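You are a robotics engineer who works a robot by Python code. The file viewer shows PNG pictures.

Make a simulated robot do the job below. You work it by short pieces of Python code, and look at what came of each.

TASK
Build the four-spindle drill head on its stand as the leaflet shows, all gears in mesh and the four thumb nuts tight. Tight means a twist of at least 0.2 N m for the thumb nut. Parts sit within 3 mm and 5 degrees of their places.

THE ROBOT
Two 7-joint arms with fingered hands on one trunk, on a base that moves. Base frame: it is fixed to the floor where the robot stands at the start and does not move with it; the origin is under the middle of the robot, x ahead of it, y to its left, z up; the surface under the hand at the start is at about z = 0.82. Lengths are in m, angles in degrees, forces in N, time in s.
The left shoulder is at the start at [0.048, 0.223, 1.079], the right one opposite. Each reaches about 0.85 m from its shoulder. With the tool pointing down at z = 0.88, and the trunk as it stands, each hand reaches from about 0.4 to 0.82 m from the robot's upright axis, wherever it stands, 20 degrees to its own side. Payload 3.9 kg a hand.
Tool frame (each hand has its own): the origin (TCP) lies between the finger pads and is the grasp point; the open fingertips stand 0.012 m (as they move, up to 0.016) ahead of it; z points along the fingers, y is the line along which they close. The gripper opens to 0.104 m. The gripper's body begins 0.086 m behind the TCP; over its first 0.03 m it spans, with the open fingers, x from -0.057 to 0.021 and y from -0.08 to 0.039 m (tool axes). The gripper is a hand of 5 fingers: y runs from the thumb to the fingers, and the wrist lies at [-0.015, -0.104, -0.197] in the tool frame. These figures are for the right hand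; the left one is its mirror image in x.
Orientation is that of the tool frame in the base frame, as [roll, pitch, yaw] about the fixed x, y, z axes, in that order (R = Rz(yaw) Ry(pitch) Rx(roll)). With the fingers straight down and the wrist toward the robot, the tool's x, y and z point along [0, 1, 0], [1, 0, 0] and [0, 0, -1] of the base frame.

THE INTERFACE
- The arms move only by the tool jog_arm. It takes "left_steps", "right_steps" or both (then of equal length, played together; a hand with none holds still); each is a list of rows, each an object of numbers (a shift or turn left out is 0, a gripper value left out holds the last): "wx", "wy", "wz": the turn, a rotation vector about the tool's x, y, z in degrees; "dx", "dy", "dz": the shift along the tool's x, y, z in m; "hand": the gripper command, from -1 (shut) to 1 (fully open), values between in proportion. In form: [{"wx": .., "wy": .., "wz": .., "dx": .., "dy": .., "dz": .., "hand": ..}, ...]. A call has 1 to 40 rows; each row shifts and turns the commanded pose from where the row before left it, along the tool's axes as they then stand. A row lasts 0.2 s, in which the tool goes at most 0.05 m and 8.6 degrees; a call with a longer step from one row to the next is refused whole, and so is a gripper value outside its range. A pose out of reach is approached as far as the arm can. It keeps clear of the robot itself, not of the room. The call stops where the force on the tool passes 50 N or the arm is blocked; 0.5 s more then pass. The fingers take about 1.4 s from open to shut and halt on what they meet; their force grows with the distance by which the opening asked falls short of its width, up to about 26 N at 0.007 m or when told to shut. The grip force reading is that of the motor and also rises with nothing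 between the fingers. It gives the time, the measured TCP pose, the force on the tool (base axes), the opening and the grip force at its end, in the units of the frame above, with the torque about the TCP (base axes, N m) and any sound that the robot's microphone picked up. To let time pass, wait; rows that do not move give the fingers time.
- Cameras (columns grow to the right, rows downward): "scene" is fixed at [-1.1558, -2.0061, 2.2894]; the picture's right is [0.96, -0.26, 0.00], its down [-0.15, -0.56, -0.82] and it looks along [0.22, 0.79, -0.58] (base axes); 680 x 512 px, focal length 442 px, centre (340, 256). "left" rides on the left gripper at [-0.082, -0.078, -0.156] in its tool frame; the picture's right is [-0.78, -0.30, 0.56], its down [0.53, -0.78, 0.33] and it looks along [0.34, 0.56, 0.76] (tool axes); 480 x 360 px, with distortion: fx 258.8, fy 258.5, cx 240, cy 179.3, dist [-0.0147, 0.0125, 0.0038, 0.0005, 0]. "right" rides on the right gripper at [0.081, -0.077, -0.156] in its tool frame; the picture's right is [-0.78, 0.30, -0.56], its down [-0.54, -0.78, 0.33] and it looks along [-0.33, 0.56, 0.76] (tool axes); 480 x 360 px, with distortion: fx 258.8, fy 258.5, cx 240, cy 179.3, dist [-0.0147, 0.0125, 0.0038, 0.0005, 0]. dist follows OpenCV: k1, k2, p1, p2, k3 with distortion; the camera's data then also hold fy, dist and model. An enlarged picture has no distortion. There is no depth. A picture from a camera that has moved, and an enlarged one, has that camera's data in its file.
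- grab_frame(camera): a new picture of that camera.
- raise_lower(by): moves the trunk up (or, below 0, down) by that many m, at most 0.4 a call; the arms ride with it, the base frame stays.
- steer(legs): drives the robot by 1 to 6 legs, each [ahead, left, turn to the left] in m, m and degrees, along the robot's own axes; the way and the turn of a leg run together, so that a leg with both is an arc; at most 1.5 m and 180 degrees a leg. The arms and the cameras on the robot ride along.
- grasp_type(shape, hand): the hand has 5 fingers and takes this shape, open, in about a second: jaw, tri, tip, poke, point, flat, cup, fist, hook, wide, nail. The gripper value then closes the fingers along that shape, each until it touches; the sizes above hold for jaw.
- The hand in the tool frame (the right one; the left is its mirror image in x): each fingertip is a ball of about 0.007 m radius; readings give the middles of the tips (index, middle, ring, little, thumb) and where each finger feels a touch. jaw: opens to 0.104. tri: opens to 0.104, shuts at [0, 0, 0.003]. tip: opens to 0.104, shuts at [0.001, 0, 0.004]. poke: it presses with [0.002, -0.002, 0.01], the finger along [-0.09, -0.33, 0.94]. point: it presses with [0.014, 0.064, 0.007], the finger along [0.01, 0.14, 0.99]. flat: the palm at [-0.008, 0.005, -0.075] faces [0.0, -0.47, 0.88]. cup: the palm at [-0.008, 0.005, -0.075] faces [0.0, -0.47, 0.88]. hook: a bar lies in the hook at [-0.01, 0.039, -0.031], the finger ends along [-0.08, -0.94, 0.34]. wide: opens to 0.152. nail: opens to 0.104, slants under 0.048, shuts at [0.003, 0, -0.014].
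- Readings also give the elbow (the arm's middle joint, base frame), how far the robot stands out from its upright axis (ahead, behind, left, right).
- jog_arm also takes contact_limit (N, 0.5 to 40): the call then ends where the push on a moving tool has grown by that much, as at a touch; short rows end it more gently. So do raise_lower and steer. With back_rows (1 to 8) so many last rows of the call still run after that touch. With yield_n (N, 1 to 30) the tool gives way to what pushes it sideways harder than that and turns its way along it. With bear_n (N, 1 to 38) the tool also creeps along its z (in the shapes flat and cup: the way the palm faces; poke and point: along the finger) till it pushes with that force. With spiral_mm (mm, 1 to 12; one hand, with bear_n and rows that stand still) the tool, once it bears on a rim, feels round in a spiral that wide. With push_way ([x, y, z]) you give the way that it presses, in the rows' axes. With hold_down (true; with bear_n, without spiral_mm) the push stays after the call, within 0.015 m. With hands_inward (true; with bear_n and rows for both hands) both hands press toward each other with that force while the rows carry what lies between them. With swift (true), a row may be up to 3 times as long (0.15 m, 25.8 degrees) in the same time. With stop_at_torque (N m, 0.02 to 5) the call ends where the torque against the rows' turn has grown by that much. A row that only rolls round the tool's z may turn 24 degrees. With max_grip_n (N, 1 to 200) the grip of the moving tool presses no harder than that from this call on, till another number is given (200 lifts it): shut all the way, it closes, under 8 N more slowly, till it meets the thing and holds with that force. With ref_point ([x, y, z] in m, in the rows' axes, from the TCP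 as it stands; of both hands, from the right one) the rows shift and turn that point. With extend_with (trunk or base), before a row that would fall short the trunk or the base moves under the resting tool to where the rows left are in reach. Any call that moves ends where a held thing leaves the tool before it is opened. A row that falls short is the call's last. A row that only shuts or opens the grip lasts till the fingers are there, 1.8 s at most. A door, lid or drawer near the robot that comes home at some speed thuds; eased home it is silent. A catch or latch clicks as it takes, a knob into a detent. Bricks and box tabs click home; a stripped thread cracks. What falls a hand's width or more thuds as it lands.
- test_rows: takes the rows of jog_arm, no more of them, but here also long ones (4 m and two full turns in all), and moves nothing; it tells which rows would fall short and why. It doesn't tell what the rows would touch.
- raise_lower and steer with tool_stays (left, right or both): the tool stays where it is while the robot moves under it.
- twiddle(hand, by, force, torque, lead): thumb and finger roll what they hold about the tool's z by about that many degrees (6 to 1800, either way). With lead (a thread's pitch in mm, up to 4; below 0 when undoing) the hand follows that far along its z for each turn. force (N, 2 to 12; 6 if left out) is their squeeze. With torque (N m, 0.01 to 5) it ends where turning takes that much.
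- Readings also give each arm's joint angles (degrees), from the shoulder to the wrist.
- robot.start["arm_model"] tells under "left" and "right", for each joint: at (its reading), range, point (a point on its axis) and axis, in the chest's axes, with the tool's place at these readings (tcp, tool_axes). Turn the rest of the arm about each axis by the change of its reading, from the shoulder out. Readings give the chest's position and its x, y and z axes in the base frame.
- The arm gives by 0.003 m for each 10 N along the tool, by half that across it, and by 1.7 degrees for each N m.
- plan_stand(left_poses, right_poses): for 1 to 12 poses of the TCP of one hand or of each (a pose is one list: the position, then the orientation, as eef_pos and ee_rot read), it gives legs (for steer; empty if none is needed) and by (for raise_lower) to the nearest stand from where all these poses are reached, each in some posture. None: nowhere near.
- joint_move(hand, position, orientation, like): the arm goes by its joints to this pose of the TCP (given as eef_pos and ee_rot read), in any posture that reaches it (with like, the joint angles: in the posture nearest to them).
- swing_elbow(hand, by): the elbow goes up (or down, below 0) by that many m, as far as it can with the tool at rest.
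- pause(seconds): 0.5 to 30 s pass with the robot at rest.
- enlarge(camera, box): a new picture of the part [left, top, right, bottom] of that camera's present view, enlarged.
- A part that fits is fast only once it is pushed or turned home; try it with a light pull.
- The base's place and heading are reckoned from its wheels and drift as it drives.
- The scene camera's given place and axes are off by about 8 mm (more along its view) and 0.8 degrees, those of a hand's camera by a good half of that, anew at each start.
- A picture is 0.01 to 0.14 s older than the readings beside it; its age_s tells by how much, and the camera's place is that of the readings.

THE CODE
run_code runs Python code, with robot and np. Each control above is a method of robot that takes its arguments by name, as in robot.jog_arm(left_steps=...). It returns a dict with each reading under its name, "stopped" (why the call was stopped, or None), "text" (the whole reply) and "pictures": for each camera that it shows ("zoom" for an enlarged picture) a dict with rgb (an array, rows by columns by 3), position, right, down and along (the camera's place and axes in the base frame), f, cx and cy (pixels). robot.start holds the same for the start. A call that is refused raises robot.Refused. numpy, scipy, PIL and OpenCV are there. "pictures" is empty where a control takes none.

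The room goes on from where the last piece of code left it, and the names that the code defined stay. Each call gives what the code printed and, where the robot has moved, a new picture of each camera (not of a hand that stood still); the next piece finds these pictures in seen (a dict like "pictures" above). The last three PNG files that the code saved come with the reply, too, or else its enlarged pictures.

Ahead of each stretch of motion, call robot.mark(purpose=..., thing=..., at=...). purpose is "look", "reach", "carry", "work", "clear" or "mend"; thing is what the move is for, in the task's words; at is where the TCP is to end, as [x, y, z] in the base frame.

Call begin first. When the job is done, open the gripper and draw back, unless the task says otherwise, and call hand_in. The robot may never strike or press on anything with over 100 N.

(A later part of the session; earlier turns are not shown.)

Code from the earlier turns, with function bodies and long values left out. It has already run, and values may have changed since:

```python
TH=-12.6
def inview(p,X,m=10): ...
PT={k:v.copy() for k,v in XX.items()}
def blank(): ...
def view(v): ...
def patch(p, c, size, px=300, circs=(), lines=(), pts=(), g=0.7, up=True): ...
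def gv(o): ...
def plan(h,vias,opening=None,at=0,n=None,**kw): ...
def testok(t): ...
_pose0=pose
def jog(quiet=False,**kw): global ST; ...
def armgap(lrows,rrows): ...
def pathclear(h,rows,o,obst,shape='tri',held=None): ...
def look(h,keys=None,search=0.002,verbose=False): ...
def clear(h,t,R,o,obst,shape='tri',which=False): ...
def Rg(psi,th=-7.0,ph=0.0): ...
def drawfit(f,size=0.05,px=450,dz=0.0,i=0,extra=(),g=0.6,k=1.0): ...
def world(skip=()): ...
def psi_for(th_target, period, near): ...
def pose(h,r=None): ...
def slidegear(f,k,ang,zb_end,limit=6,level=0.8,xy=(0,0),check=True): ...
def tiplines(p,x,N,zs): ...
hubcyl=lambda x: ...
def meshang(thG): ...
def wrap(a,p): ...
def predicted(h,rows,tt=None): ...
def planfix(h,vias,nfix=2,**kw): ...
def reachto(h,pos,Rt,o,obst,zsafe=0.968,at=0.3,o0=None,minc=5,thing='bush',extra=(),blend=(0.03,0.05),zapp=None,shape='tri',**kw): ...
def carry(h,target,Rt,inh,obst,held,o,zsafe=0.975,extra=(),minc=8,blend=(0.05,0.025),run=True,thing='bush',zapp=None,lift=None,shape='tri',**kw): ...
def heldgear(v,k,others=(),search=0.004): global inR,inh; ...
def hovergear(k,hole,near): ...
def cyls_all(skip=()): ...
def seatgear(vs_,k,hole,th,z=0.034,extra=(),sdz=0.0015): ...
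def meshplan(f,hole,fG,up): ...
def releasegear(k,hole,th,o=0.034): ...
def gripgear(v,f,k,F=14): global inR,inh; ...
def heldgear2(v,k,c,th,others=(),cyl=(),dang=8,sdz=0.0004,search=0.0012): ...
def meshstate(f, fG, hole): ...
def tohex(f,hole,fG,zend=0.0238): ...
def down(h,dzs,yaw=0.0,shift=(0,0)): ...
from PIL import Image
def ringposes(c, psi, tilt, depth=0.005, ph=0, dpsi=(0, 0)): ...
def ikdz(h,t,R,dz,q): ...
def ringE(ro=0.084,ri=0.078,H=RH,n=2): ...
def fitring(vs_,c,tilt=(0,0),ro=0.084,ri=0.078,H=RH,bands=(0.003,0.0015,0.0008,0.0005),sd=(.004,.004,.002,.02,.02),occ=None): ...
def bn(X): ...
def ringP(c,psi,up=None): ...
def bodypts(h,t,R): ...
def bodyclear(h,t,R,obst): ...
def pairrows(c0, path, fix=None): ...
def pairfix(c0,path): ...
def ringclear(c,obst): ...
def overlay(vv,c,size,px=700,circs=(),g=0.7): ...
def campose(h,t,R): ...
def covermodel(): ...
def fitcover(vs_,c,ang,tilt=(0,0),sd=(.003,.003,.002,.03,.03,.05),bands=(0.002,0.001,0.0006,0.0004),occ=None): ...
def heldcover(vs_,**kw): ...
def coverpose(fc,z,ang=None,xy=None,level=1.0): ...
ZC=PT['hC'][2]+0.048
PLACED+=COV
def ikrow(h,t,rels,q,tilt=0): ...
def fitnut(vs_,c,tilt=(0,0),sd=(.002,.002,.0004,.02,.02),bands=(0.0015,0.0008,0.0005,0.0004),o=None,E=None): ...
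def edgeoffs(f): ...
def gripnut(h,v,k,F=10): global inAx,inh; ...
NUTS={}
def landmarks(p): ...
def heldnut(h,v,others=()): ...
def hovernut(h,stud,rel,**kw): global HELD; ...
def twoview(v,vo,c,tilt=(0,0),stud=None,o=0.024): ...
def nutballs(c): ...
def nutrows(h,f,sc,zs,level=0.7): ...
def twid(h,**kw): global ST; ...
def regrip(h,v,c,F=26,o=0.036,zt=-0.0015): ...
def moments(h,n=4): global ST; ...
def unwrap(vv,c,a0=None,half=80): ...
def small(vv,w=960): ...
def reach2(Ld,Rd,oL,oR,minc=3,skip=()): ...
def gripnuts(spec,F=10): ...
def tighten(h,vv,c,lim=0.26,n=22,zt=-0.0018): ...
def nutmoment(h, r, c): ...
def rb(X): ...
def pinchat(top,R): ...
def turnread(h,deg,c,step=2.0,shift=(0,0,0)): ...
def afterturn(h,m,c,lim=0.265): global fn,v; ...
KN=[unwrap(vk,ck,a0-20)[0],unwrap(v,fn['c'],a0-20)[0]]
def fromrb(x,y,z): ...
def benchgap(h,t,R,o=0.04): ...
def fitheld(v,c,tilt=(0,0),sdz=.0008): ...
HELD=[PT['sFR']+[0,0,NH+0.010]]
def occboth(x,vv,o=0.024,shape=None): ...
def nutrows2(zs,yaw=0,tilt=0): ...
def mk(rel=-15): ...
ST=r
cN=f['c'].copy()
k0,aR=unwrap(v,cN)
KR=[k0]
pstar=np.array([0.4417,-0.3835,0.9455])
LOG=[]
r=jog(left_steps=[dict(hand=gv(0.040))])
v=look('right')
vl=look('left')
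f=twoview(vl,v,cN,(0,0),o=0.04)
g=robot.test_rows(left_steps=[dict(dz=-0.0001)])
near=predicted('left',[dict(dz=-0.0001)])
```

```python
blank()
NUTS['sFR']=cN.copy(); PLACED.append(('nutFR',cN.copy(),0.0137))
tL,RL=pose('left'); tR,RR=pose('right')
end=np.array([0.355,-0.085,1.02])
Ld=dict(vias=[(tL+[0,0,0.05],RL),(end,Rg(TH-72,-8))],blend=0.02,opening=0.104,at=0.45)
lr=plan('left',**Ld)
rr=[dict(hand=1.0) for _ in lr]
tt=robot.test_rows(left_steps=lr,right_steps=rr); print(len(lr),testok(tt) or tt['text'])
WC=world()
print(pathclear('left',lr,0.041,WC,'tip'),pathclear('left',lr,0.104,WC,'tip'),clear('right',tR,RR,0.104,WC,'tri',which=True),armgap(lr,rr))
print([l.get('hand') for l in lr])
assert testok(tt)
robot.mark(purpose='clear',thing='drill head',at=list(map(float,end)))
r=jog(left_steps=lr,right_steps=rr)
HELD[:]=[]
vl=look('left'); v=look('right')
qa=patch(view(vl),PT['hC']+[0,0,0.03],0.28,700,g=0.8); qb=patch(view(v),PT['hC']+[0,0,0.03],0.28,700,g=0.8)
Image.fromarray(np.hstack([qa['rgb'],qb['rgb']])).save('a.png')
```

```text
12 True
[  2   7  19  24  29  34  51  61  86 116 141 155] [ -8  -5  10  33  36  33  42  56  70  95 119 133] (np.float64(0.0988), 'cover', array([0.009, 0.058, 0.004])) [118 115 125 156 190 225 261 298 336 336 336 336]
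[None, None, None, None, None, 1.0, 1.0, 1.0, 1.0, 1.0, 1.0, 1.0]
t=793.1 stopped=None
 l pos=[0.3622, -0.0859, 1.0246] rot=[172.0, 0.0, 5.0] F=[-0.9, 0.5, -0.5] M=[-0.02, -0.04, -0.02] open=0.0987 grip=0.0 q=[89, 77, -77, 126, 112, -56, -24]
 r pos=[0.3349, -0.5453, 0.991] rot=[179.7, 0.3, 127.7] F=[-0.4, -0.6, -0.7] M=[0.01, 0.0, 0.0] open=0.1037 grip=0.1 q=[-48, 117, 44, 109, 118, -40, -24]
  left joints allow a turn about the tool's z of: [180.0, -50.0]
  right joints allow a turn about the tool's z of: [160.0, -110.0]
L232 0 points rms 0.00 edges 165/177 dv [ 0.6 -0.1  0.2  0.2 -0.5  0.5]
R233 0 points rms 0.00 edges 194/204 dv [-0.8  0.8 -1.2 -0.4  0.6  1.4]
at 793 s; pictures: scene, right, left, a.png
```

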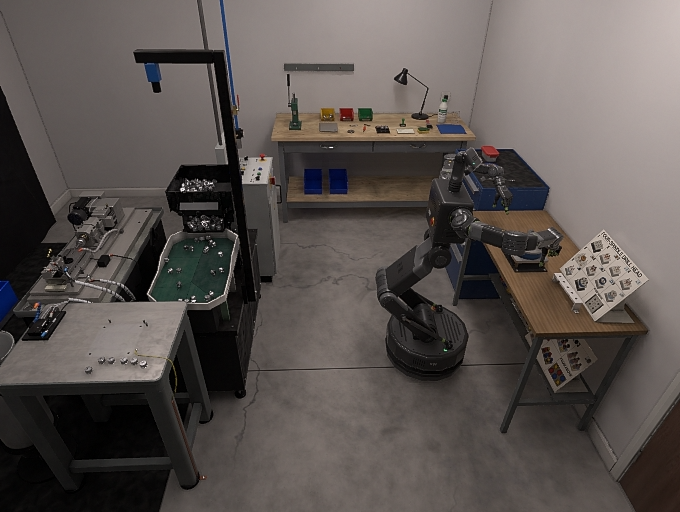

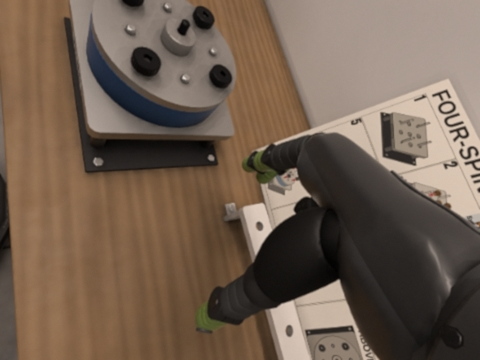

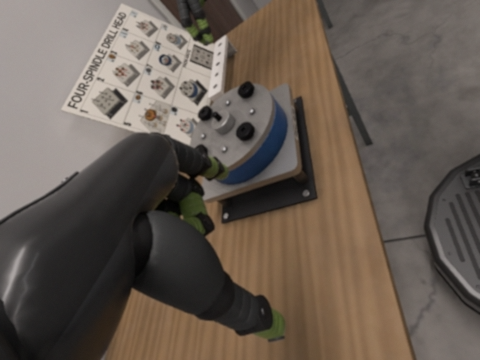

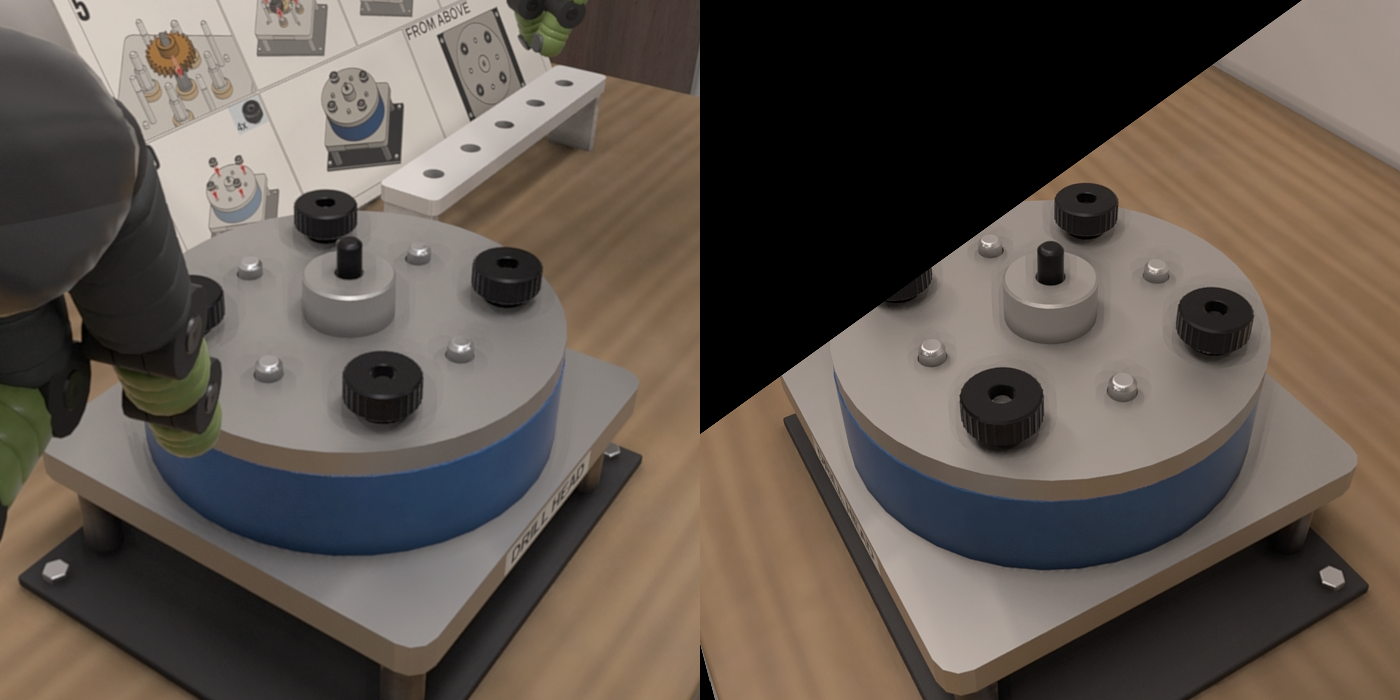

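```python
blank()
for k,c in NUTS.items():
    vs_=[x for x in (vl,v) if inview(view(x),c)]
    try:
        ff=fitnut(vs_,c,sd=(.0005,.0005,.001,.02,.02)); print(k,vs_,np.round(ff['c']-PT[k],4),'top over cover %.4f'%(ff['c'][2]-ZC),np.round(np.degrees(ff['tilt']),1),ff['good'])
    except Exception as e: print(k,e)
z=robot.enlarge(camera='scene',box=[440,170,670,390])['pictures']['zoom']['rgb']
Image.fromarray(z).save('a.png')
```

```text
sNR ['L232', 'R233'] [-0.0003 -0.0003  0.0038] top over cover 0.0158 [0.3 0. ] (255, 322)
sFL ['L232', 'R233'] [-0.0002 -0.0002  0.0038] top over cover 0.0158 [ 0.1 -0.1] (146, 208)
sNL ['L232'] [-0.0003 -0.0002  0.0038] top over cover 0.0158 [0.3 0.1] (118, 154)
sFR ['L232', 'R233'] [-0.0004 -0.0002  0.0038] top over cover 0.0158 [0.3 0.2] (231, 318)
at 793 s; pictures: a.png
```

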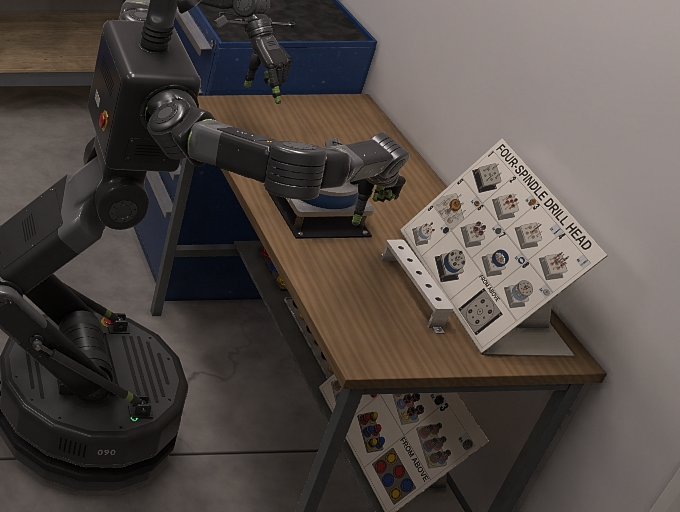

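Request:
hand_in()

```text
Handed in.
```

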